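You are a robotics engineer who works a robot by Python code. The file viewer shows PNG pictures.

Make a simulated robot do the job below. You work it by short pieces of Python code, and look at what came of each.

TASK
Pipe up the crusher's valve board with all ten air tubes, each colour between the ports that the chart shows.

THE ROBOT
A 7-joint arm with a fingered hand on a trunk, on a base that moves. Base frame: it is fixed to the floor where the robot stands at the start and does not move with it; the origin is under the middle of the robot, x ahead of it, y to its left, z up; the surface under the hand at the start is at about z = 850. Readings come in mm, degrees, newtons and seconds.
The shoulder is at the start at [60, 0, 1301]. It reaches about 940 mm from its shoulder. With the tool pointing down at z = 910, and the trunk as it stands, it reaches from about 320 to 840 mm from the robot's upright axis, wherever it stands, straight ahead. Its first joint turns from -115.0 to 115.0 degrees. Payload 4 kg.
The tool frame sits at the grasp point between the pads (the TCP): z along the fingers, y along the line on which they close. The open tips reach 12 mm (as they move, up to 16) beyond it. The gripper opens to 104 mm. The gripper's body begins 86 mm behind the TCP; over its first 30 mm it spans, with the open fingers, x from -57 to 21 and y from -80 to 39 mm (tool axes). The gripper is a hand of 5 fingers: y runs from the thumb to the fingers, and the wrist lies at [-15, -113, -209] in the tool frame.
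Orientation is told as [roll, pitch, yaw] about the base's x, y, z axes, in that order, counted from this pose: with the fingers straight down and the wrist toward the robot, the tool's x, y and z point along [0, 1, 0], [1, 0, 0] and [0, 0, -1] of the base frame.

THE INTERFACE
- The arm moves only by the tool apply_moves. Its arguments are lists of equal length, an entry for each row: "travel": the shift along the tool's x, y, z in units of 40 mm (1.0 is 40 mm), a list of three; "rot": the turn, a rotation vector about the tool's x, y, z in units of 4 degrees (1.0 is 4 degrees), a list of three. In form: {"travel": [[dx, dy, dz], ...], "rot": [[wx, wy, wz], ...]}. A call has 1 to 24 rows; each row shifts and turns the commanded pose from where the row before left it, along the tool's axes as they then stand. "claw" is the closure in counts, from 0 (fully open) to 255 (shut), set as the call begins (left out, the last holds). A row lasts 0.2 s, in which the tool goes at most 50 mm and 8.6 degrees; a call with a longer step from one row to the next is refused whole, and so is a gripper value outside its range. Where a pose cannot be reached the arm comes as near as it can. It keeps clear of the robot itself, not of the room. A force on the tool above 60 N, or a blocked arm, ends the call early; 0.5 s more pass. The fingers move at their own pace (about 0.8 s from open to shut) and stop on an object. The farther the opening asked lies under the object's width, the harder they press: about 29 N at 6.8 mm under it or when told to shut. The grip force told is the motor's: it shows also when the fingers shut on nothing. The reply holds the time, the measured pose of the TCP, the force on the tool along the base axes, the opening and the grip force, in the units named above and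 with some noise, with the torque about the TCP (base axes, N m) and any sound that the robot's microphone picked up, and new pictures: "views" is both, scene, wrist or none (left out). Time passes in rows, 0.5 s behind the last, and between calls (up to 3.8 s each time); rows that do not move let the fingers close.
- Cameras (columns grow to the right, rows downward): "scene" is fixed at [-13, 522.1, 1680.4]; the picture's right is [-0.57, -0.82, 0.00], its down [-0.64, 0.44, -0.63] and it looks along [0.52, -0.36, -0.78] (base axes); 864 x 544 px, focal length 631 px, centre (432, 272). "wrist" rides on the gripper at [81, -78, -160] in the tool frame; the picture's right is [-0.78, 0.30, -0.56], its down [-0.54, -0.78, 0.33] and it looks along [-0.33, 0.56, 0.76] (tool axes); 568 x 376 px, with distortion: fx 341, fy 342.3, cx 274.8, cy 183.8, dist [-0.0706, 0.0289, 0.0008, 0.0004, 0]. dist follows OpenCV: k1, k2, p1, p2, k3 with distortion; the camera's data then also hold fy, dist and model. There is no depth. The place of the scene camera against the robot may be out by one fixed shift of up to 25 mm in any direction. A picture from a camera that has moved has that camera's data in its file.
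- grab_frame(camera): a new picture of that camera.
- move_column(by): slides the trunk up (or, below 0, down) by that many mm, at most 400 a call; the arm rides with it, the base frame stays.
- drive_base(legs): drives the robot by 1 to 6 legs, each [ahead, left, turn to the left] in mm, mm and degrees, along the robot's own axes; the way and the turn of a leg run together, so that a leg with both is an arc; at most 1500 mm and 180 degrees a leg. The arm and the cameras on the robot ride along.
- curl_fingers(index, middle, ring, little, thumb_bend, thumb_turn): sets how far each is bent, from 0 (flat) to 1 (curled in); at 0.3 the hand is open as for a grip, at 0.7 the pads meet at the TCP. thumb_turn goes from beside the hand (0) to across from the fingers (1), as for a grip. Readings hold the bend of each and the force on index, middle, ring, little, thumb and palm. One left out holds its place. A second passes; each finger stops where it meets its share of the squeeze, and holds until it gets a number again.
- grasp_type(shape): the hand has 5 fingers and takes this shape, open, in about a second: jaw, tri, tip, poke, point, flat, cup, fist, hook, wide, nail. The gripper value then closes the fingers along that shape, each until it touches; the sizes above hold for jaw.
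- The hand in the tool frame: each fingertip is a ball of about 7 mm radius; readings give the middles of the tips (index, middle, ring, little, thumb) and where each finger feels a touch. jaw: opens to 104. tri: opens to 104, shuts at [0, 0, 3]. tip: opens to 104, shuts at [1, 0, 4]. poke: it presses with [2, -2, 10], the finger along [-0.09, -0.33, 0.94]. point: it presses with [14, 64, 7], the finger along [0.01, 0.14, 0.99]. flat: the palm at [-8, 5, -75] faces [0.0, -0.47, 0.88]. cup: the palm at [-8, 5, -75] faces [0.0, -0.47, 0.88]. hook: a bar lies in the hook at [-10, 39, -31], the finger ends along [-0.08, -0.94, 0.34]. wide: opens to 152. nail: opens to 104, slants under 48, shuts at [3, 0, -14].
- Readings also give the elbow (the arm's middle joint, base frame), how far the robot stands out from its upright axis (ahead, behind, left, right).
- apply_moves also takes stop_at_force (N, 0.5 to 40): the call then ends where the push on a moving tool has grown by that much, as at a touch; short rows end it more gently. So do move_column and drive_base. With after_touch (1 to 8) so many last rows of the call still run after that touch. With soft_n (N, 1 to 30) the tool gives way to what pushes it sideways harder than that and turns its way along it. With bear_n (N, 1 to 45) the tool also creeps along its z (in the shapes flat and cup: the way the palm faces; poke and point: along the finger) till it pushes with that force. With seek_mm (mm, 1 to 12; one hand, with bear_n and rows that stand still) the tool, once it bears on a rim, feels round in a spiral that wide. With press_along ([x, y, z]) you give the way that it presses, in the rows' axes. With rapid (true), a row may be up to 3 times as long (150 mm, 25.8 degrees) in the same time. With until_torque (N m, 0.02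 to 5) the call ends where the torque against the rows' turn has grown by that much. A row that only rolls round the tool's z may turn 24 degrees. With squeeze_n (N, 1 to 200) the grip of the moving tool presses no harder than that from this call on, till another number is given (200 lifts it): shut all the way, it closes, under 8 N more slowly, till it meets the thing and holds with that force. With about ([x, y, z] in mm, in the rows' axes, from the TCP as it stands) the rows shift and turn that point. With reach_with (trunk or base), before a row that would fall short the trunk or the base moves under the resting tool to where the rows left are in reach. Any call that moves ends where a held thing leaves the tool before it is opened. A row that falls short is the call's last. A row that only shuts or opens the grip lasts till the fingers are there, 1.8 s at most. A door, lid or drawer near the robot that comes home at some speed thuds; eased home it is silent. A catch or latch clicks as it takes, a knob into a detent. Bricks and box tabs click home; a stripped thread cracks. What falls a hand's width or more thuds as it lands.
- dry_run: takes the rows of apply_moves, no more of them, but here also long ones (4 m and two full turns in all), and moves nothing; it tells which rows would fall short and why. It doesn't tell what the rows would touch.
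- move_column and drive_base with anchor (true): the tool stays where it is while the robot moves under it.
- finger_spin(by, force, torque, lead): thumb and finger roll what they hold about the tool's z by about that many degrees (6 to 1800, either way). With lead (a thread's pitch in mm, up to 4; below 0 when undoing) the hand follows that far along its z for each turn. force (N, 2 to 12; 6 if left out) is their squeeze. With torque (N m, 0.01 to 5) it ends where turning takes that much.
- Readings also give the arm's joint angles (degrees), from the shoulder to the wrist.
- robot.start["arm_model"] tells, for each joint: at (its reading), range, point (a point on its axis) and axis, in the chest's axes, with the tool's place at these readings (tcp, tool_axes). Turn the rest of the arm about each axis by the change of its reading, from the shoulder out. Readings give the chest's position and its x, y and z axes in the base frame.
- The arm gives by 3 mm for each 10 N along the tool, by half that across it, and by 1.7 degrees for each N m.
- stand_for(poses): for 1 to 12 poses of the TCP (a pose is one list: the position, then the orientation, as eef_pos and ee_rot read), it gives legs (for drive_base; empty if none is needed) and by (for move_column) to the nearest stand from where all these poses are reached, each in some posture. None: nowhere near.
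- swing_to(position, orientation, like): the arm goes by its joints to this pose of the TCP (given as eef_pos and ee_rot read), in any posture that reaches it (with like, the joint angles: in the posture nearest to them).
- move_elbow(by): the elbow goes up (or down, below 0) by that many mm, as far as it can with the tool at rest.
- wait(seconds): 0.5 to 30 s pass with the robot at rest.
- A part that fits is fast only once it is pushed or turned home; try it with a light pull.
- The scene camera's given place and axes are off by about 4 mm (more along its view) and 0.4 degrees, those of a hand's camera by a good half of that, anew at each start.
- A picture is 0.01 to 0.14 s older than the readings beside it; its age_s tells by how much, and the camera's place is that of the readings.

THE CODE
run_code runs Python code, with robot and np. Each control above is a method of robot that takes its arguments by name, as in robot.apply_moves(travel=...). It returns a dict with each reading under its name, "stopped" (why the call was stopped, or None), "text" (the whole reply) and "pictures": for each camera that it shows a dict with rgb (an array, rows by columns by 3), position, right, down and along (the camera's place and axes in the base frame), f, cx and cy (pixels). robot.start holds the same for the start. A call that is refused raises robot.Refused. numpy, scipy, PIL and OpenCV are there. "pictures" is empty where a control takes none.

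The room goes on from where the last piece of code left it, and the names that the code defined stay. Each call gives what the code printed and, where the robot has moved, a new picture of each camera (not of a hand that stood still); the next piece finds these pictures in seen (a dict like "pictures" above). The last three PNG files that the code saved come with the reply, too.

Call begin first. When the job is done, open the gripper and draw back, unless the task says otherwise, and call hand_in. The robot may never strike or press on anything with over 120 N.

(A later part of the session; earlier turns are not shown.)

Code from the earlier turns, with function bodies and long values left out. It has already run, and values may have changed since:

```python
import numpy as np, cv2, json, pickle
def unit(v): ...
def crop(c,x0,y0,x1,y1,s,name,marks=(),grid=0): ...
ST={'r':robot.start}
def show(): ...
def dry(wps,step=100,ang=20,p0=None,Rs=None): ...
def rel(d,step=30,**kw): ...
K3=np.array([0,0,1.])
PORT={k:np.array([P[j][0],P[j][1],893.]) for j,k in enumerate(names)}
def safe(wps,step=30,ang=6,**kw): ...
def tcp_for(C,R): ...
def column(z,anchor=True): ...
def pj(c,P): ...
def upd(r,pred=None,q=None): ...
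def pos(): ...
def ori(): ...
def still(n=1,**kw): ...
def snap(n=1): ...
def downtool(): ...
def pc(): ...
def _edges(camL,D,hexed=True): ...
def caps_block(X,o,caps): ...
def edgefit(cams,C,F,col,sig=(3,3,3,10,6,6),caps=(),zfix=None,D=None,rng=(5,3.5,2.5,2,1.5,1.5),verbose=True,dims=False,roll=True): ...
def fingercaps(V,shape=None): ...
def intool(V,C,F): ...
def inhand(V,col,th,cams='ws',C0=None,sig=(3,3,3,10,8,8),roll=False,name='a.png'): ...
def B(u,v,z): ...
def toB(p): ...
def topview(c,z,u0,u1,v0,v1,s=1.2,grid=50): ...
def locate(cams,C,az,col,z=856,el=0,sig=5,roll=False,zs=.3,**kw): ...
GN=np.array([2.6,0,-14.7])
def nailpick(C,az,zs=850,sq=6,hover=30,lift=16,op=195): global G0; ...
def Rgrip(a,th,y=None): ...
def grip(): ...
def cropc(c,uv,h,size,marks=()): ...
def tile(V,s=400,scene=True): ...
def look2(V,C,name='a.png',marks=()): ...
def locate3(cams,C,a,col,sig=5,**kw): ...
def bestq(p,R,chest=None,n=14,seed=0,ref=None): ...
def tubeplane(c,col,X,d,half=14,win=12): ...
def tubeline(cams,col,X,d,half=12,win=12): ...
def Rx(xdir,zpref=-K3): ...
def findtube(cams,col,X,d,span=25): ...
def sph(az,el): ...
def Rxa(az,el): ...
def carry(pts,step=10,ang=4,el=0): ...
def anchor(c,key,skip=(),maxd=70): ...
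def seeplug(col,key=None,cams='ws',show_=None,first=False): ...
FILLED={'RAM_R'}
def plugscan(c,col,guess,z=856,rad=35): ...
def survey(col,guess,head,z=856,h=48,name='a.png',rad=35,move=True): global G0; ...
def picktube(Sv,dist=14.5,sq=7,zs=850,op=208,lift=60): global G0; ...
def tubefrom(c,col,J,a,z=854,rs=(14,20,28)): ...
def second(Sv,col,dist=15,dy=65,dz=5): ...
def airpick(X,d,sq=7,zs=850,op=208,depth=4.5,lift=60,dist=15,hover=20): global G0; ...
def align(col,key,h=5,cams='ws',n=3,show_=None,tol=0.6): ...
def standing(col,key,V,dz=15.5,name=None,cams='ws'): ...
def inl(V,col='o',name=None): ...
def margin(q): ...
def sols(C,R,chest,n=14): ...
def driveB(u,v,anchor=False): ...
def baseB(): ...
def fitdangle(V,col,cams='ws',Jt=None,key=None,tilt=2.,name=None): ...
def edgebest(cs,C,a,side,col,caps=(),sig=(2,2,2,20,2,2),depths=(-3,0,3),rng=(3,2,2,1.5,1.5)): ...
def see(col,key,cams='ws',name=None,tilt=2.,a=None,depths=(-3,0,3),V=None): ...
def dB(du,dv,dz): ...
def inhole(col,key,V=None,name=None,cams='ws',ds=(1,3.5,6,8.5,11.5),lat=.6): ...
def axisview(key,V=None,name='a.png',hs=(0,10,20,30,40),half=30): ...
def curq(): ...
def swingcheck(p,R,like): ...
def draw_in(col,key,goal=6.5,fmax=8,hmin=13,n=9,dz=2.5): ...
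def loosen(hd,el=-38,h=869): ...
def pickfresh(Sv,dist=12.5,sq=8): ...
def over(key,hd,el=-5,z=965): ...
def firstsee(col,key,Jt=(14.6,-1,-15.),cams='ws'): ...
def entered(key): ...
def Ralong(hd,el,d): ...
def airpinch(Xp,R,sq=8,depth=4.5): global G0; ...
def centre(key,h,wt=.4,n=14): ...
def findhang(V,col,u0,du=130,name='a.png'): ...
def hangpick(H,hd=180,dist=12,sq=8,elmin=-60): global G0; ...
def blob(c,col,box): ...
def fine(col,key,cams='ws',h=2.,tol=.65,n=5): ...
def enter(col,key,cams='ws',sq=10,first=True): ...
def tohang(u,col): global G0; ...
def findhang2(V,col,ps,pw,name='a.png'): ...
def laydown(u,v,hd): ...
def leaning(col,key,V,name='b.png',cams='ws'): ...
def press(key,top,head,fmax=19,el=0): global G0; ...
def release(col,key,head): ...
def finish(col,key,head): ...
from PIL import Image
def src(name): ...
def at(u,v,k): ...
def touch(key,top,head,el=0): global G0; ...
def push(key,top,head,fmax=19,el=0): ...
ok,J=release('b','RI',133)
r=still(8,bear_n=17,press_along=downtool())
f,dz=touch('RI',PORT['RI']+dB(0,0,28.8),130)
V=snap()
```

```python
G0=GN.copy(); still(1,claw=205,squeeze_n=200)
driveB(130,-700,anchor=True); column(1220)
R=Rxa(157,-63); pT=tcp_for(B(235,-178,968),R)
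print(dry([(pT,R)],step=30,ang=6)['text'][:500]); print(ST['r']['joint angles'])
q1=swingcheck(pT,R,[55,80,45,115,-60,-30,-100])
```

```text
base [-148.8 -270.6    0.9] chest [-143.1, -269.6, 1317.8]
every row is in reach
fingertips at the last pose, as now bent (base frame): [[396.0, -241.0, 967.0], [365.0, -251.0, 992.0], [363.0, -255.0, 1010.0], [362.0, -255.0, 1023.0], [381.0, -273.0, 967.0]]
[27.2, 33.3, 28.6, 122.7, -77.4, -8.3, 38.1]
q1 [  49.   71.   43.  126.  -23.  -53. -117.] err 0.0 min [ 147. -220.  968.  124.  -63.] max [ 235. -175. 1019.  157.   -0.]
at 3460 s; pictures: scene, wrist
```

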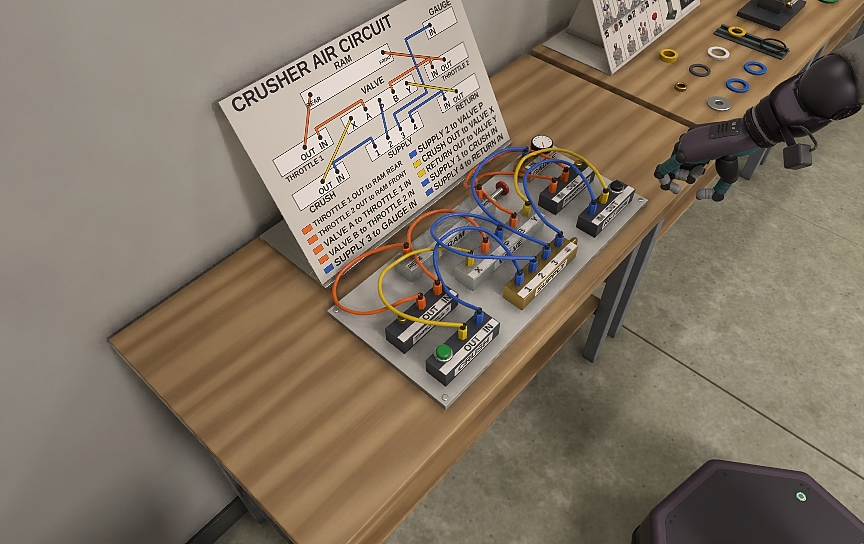

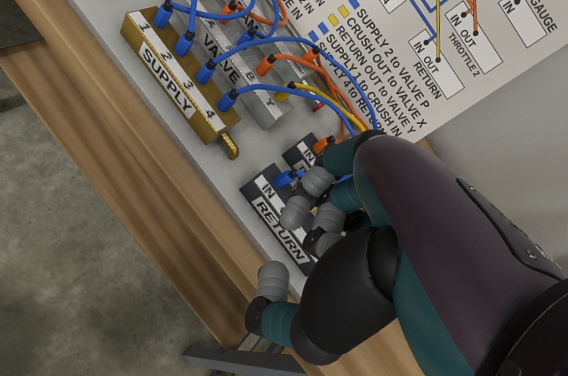

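```python
safe([(pT,R)],step=20,ang=5); still(3); VS=[snap()]
for ub in (10,-110,-240):
    driveB(ub,-700); still(3); VS.append(snap()); print(toB(pc()).round())
def upr(v): return Image.fromarray(np.ascontiguousarray(np.rot90(v['w']['rgb'],1)))
ims=[upr(v).crop((0,250,376,500)).resize((940,625),Image.BICUBIC) for v in VS]
I=Image.new('RGB',(1880,1250))
for i,m in enumerate(ims): I.paste(m,(940*(i%2),625*(i//2)))
I.save('a.png')
```

```text
base [-167.  -153.3    1.2] chest [-165.0, -153.0, 1222.9]
[ 115. -176.  969.]
base [-196.9  -40.     1.1] chest [-195.7, -38.0, 1222.5]
[  -3. -178.  967.]
base [-224.4   90.7    1. ] chest [-223.9, 94.0, 1222.3]
[-138. -178.  968.]
at 3473 s; pictures: scene, wrist, a.png
```

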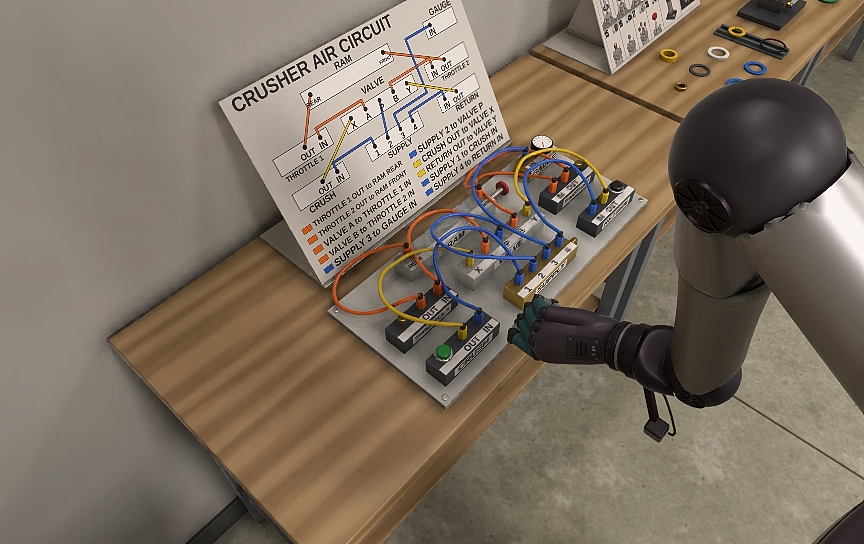

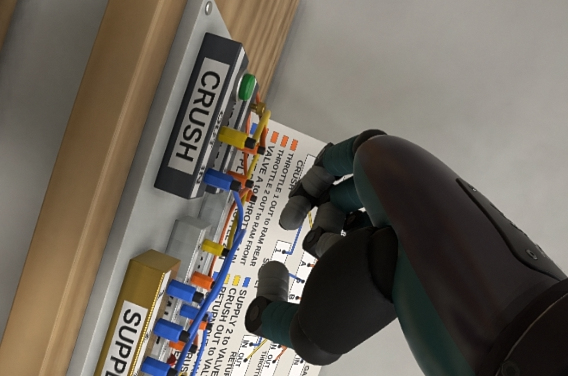

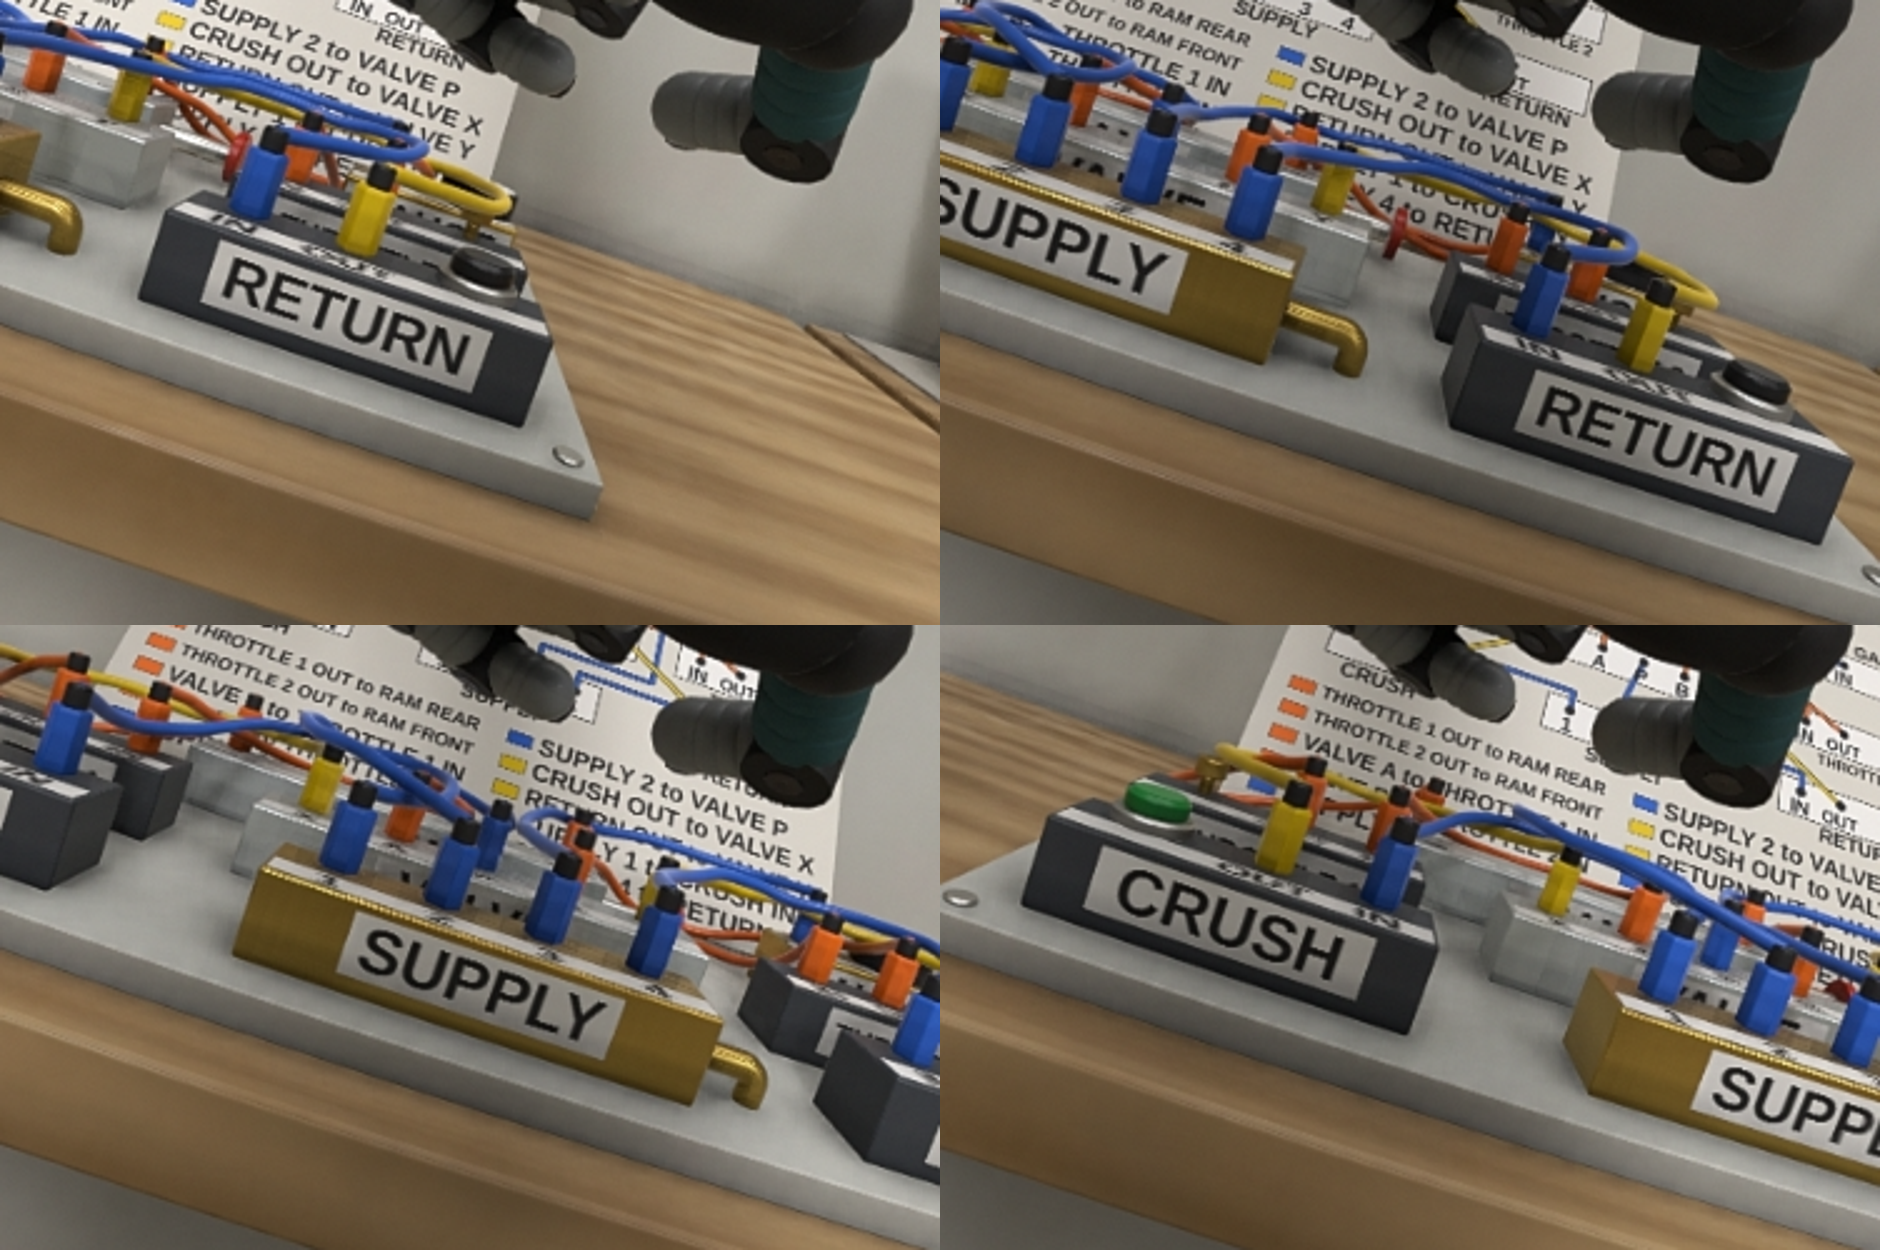

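```python
from PIL import ImageDraw
def plugview(c,key,s=4,hw=14,z0=-8,z1=42):
    P0=PORT[key]; dirh=unit((P0-c['position'])*[1,1,0]); ex=np.cross(dirh,K3)
    xs=np.arange(-hw,hw,1/s); zs=np.arange(z1,z0,-1/s); X,Z=np.meshgrid(xs,zs)
    P=P0+X.reshape(-1,1)*ex+Z.reshape(-1,1)*K3; uv=pj(c,P).astype(np.float32)
    im=cv2.remap(c['rgb'],uv[:,0].reshape(X.shape),uv[:,1].reshape(X.shape),cv2.INTER_CUBIC)
    I=Image.fromarray(im); D=ImageDraw.Draw(I)
    for z in (0,28.8):
        y=(z1-z)*s; D.line([0,y,14,y],fill=(0,255,255)); D.line([2*hw*s-14,y,2*hw*s,y],fill=(0,255,255))
    D.text((2,2),key,fill=(255,0,255)); return I
def sheet(keys,views,name):
    I=Image.new('RGB',(114*len(keys),202*len(views)))
    for i,k in enumerate(keys):
        for j,v in enumerate(views): I.paste(plugview(v['w'],k),(114*i,202*j))
    I.save(name)
sheet(['CO','CI','S1','S2','T1O','T1I','X','A','P','RAM_R'],VS[1:],'a.png')
sheet(['S3','S4','RI','RO','B','Y','T2I','T2O','RAM_F','G'],VS,'b.png')
```

```text
at 3473 s; pictures: a.png, b.png
```

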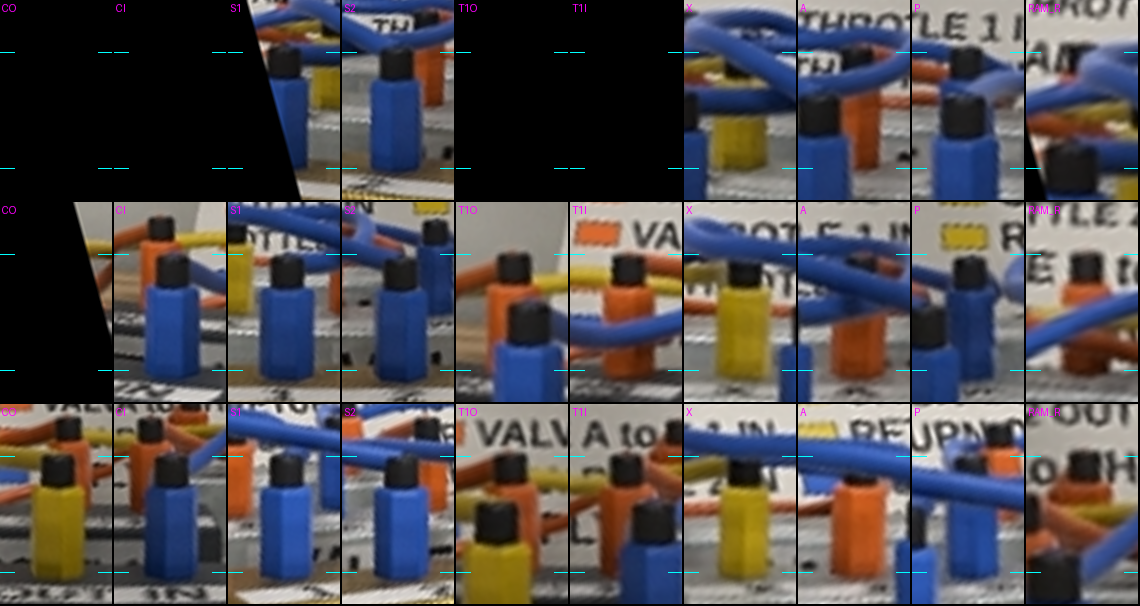

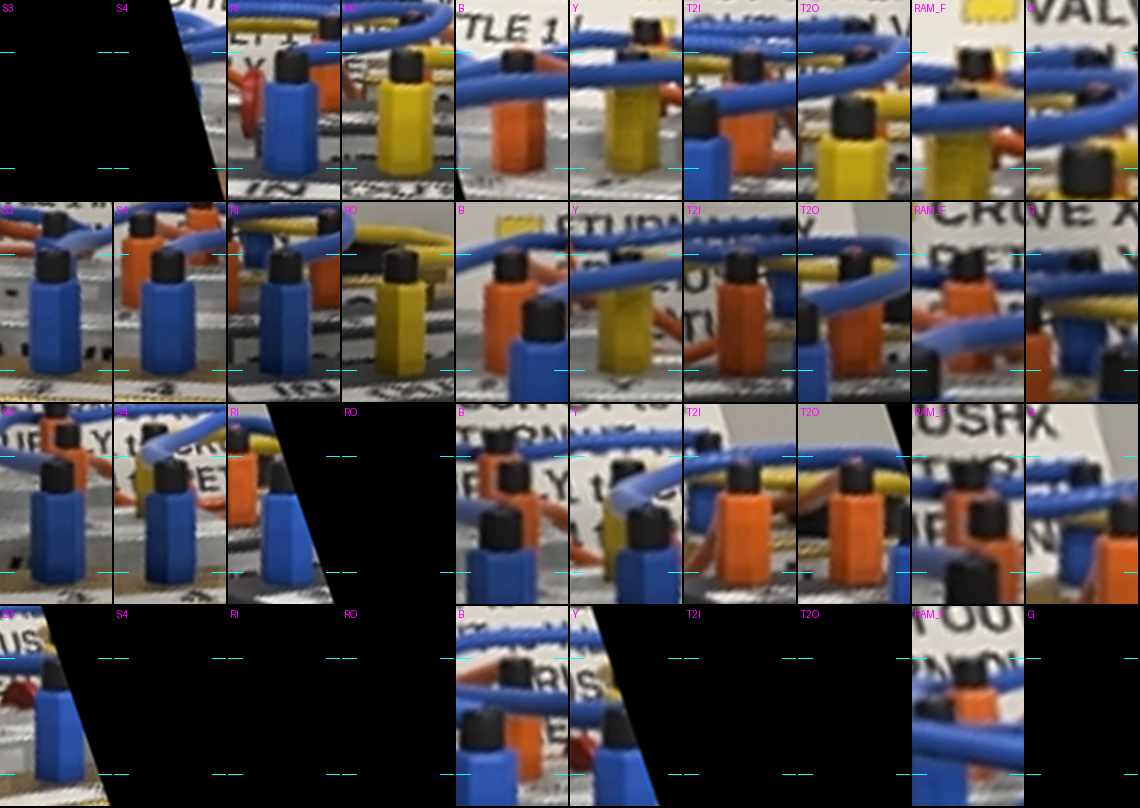

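```python
carry([(-135,-235,1030,160,-50)],step=15); column(1310)
carry([(-135,-290,1120,165,-25)],step=15)
driveB(60,-700)
still(6,claw=0); r=robot.wait(seconds=2); upd(r); V=snap(); show(); print(toB(pos()))
crop(V['s'],210,0,670,420,2.6,'a.png')
```

```text
base [-156.1 -198.1    0.9] chest [-159.7, -194.4, 1306.7]
t 3484.8 p [270.9, -215.0, 1109.7] rpy [-24.7, 0.1, 75.1] F [-0.4, -0.6, 0.3] T [0.0, -0.02, -0.03] w 97.6 gf 0.1 ff [0.0, 0.0, 0.0, 0.0, 0.0, 0.1] q [-5.3, 28.5, -31.4, 130.9, -89.1, -53.0, -1.9]
[ 167.9  -283.02 1109.7 ]
at 3485 s; pictures: scene, wrist, a.png
```

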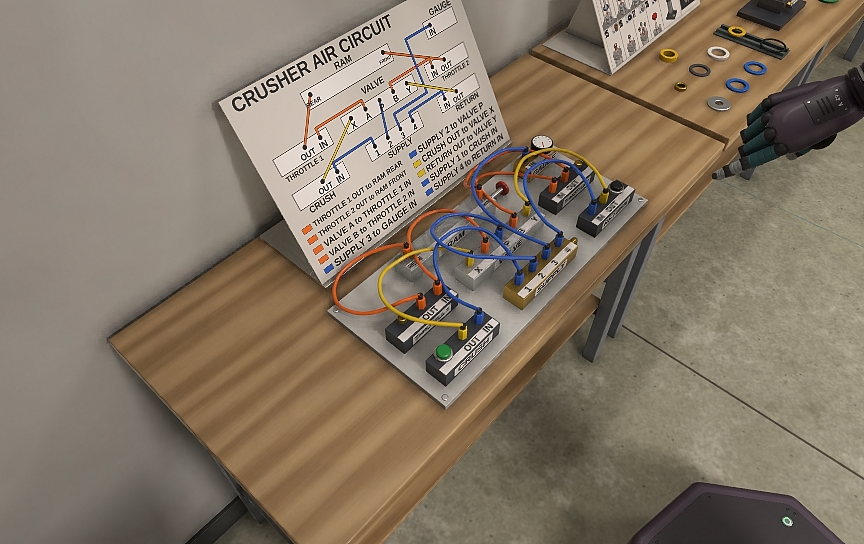

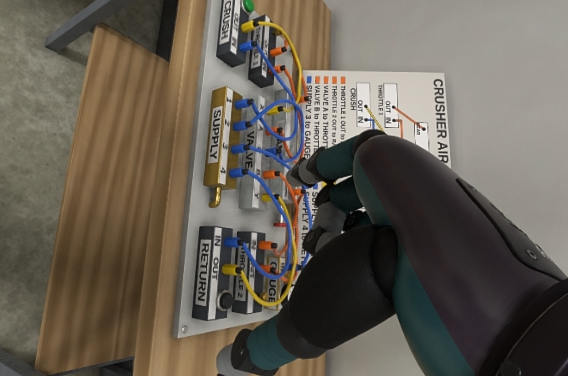

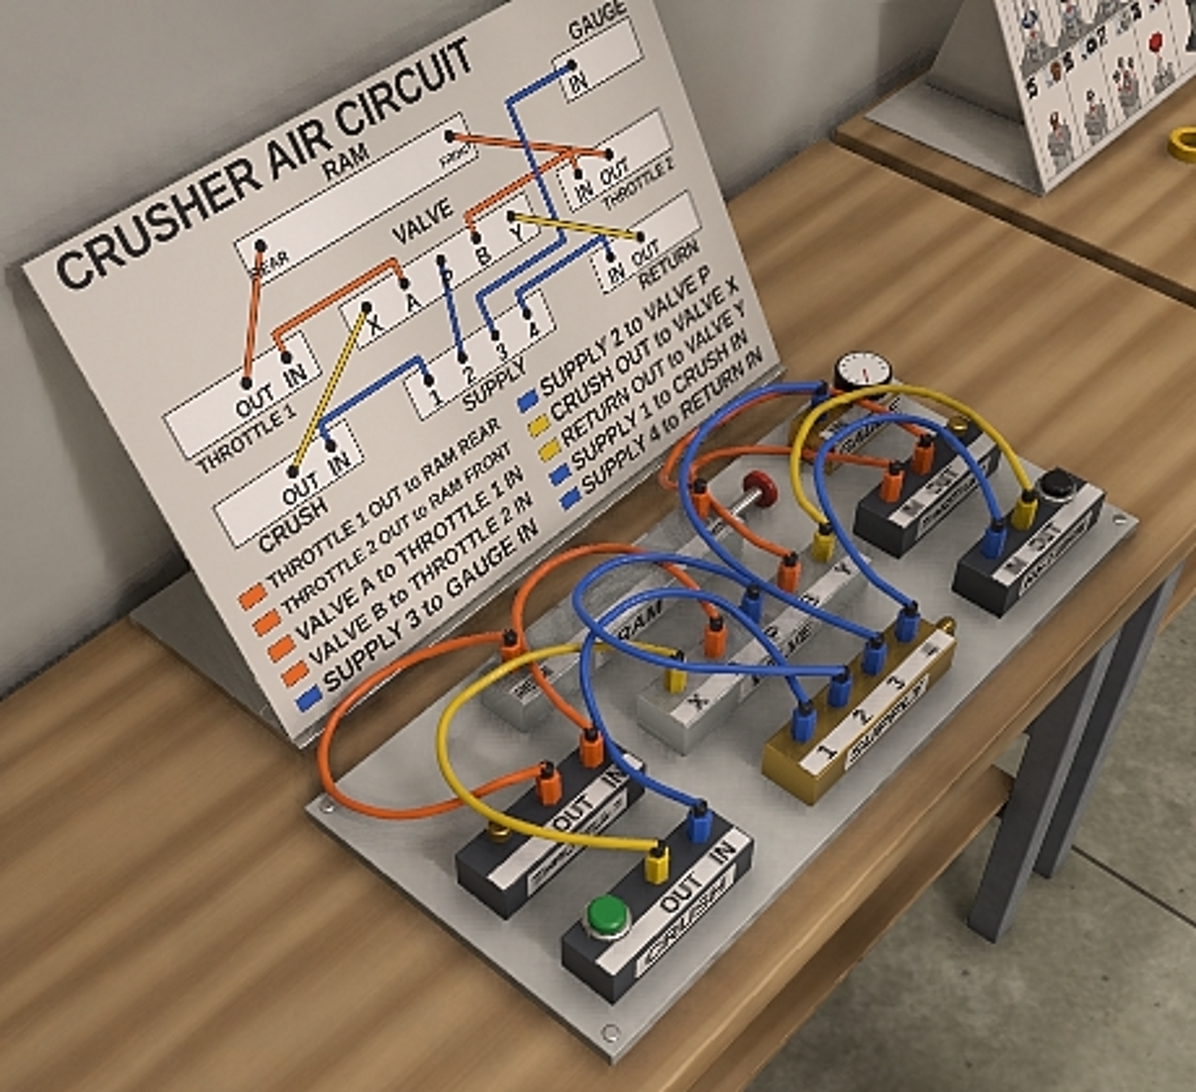

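Request:
hand_in()

```text
Handed in.
```

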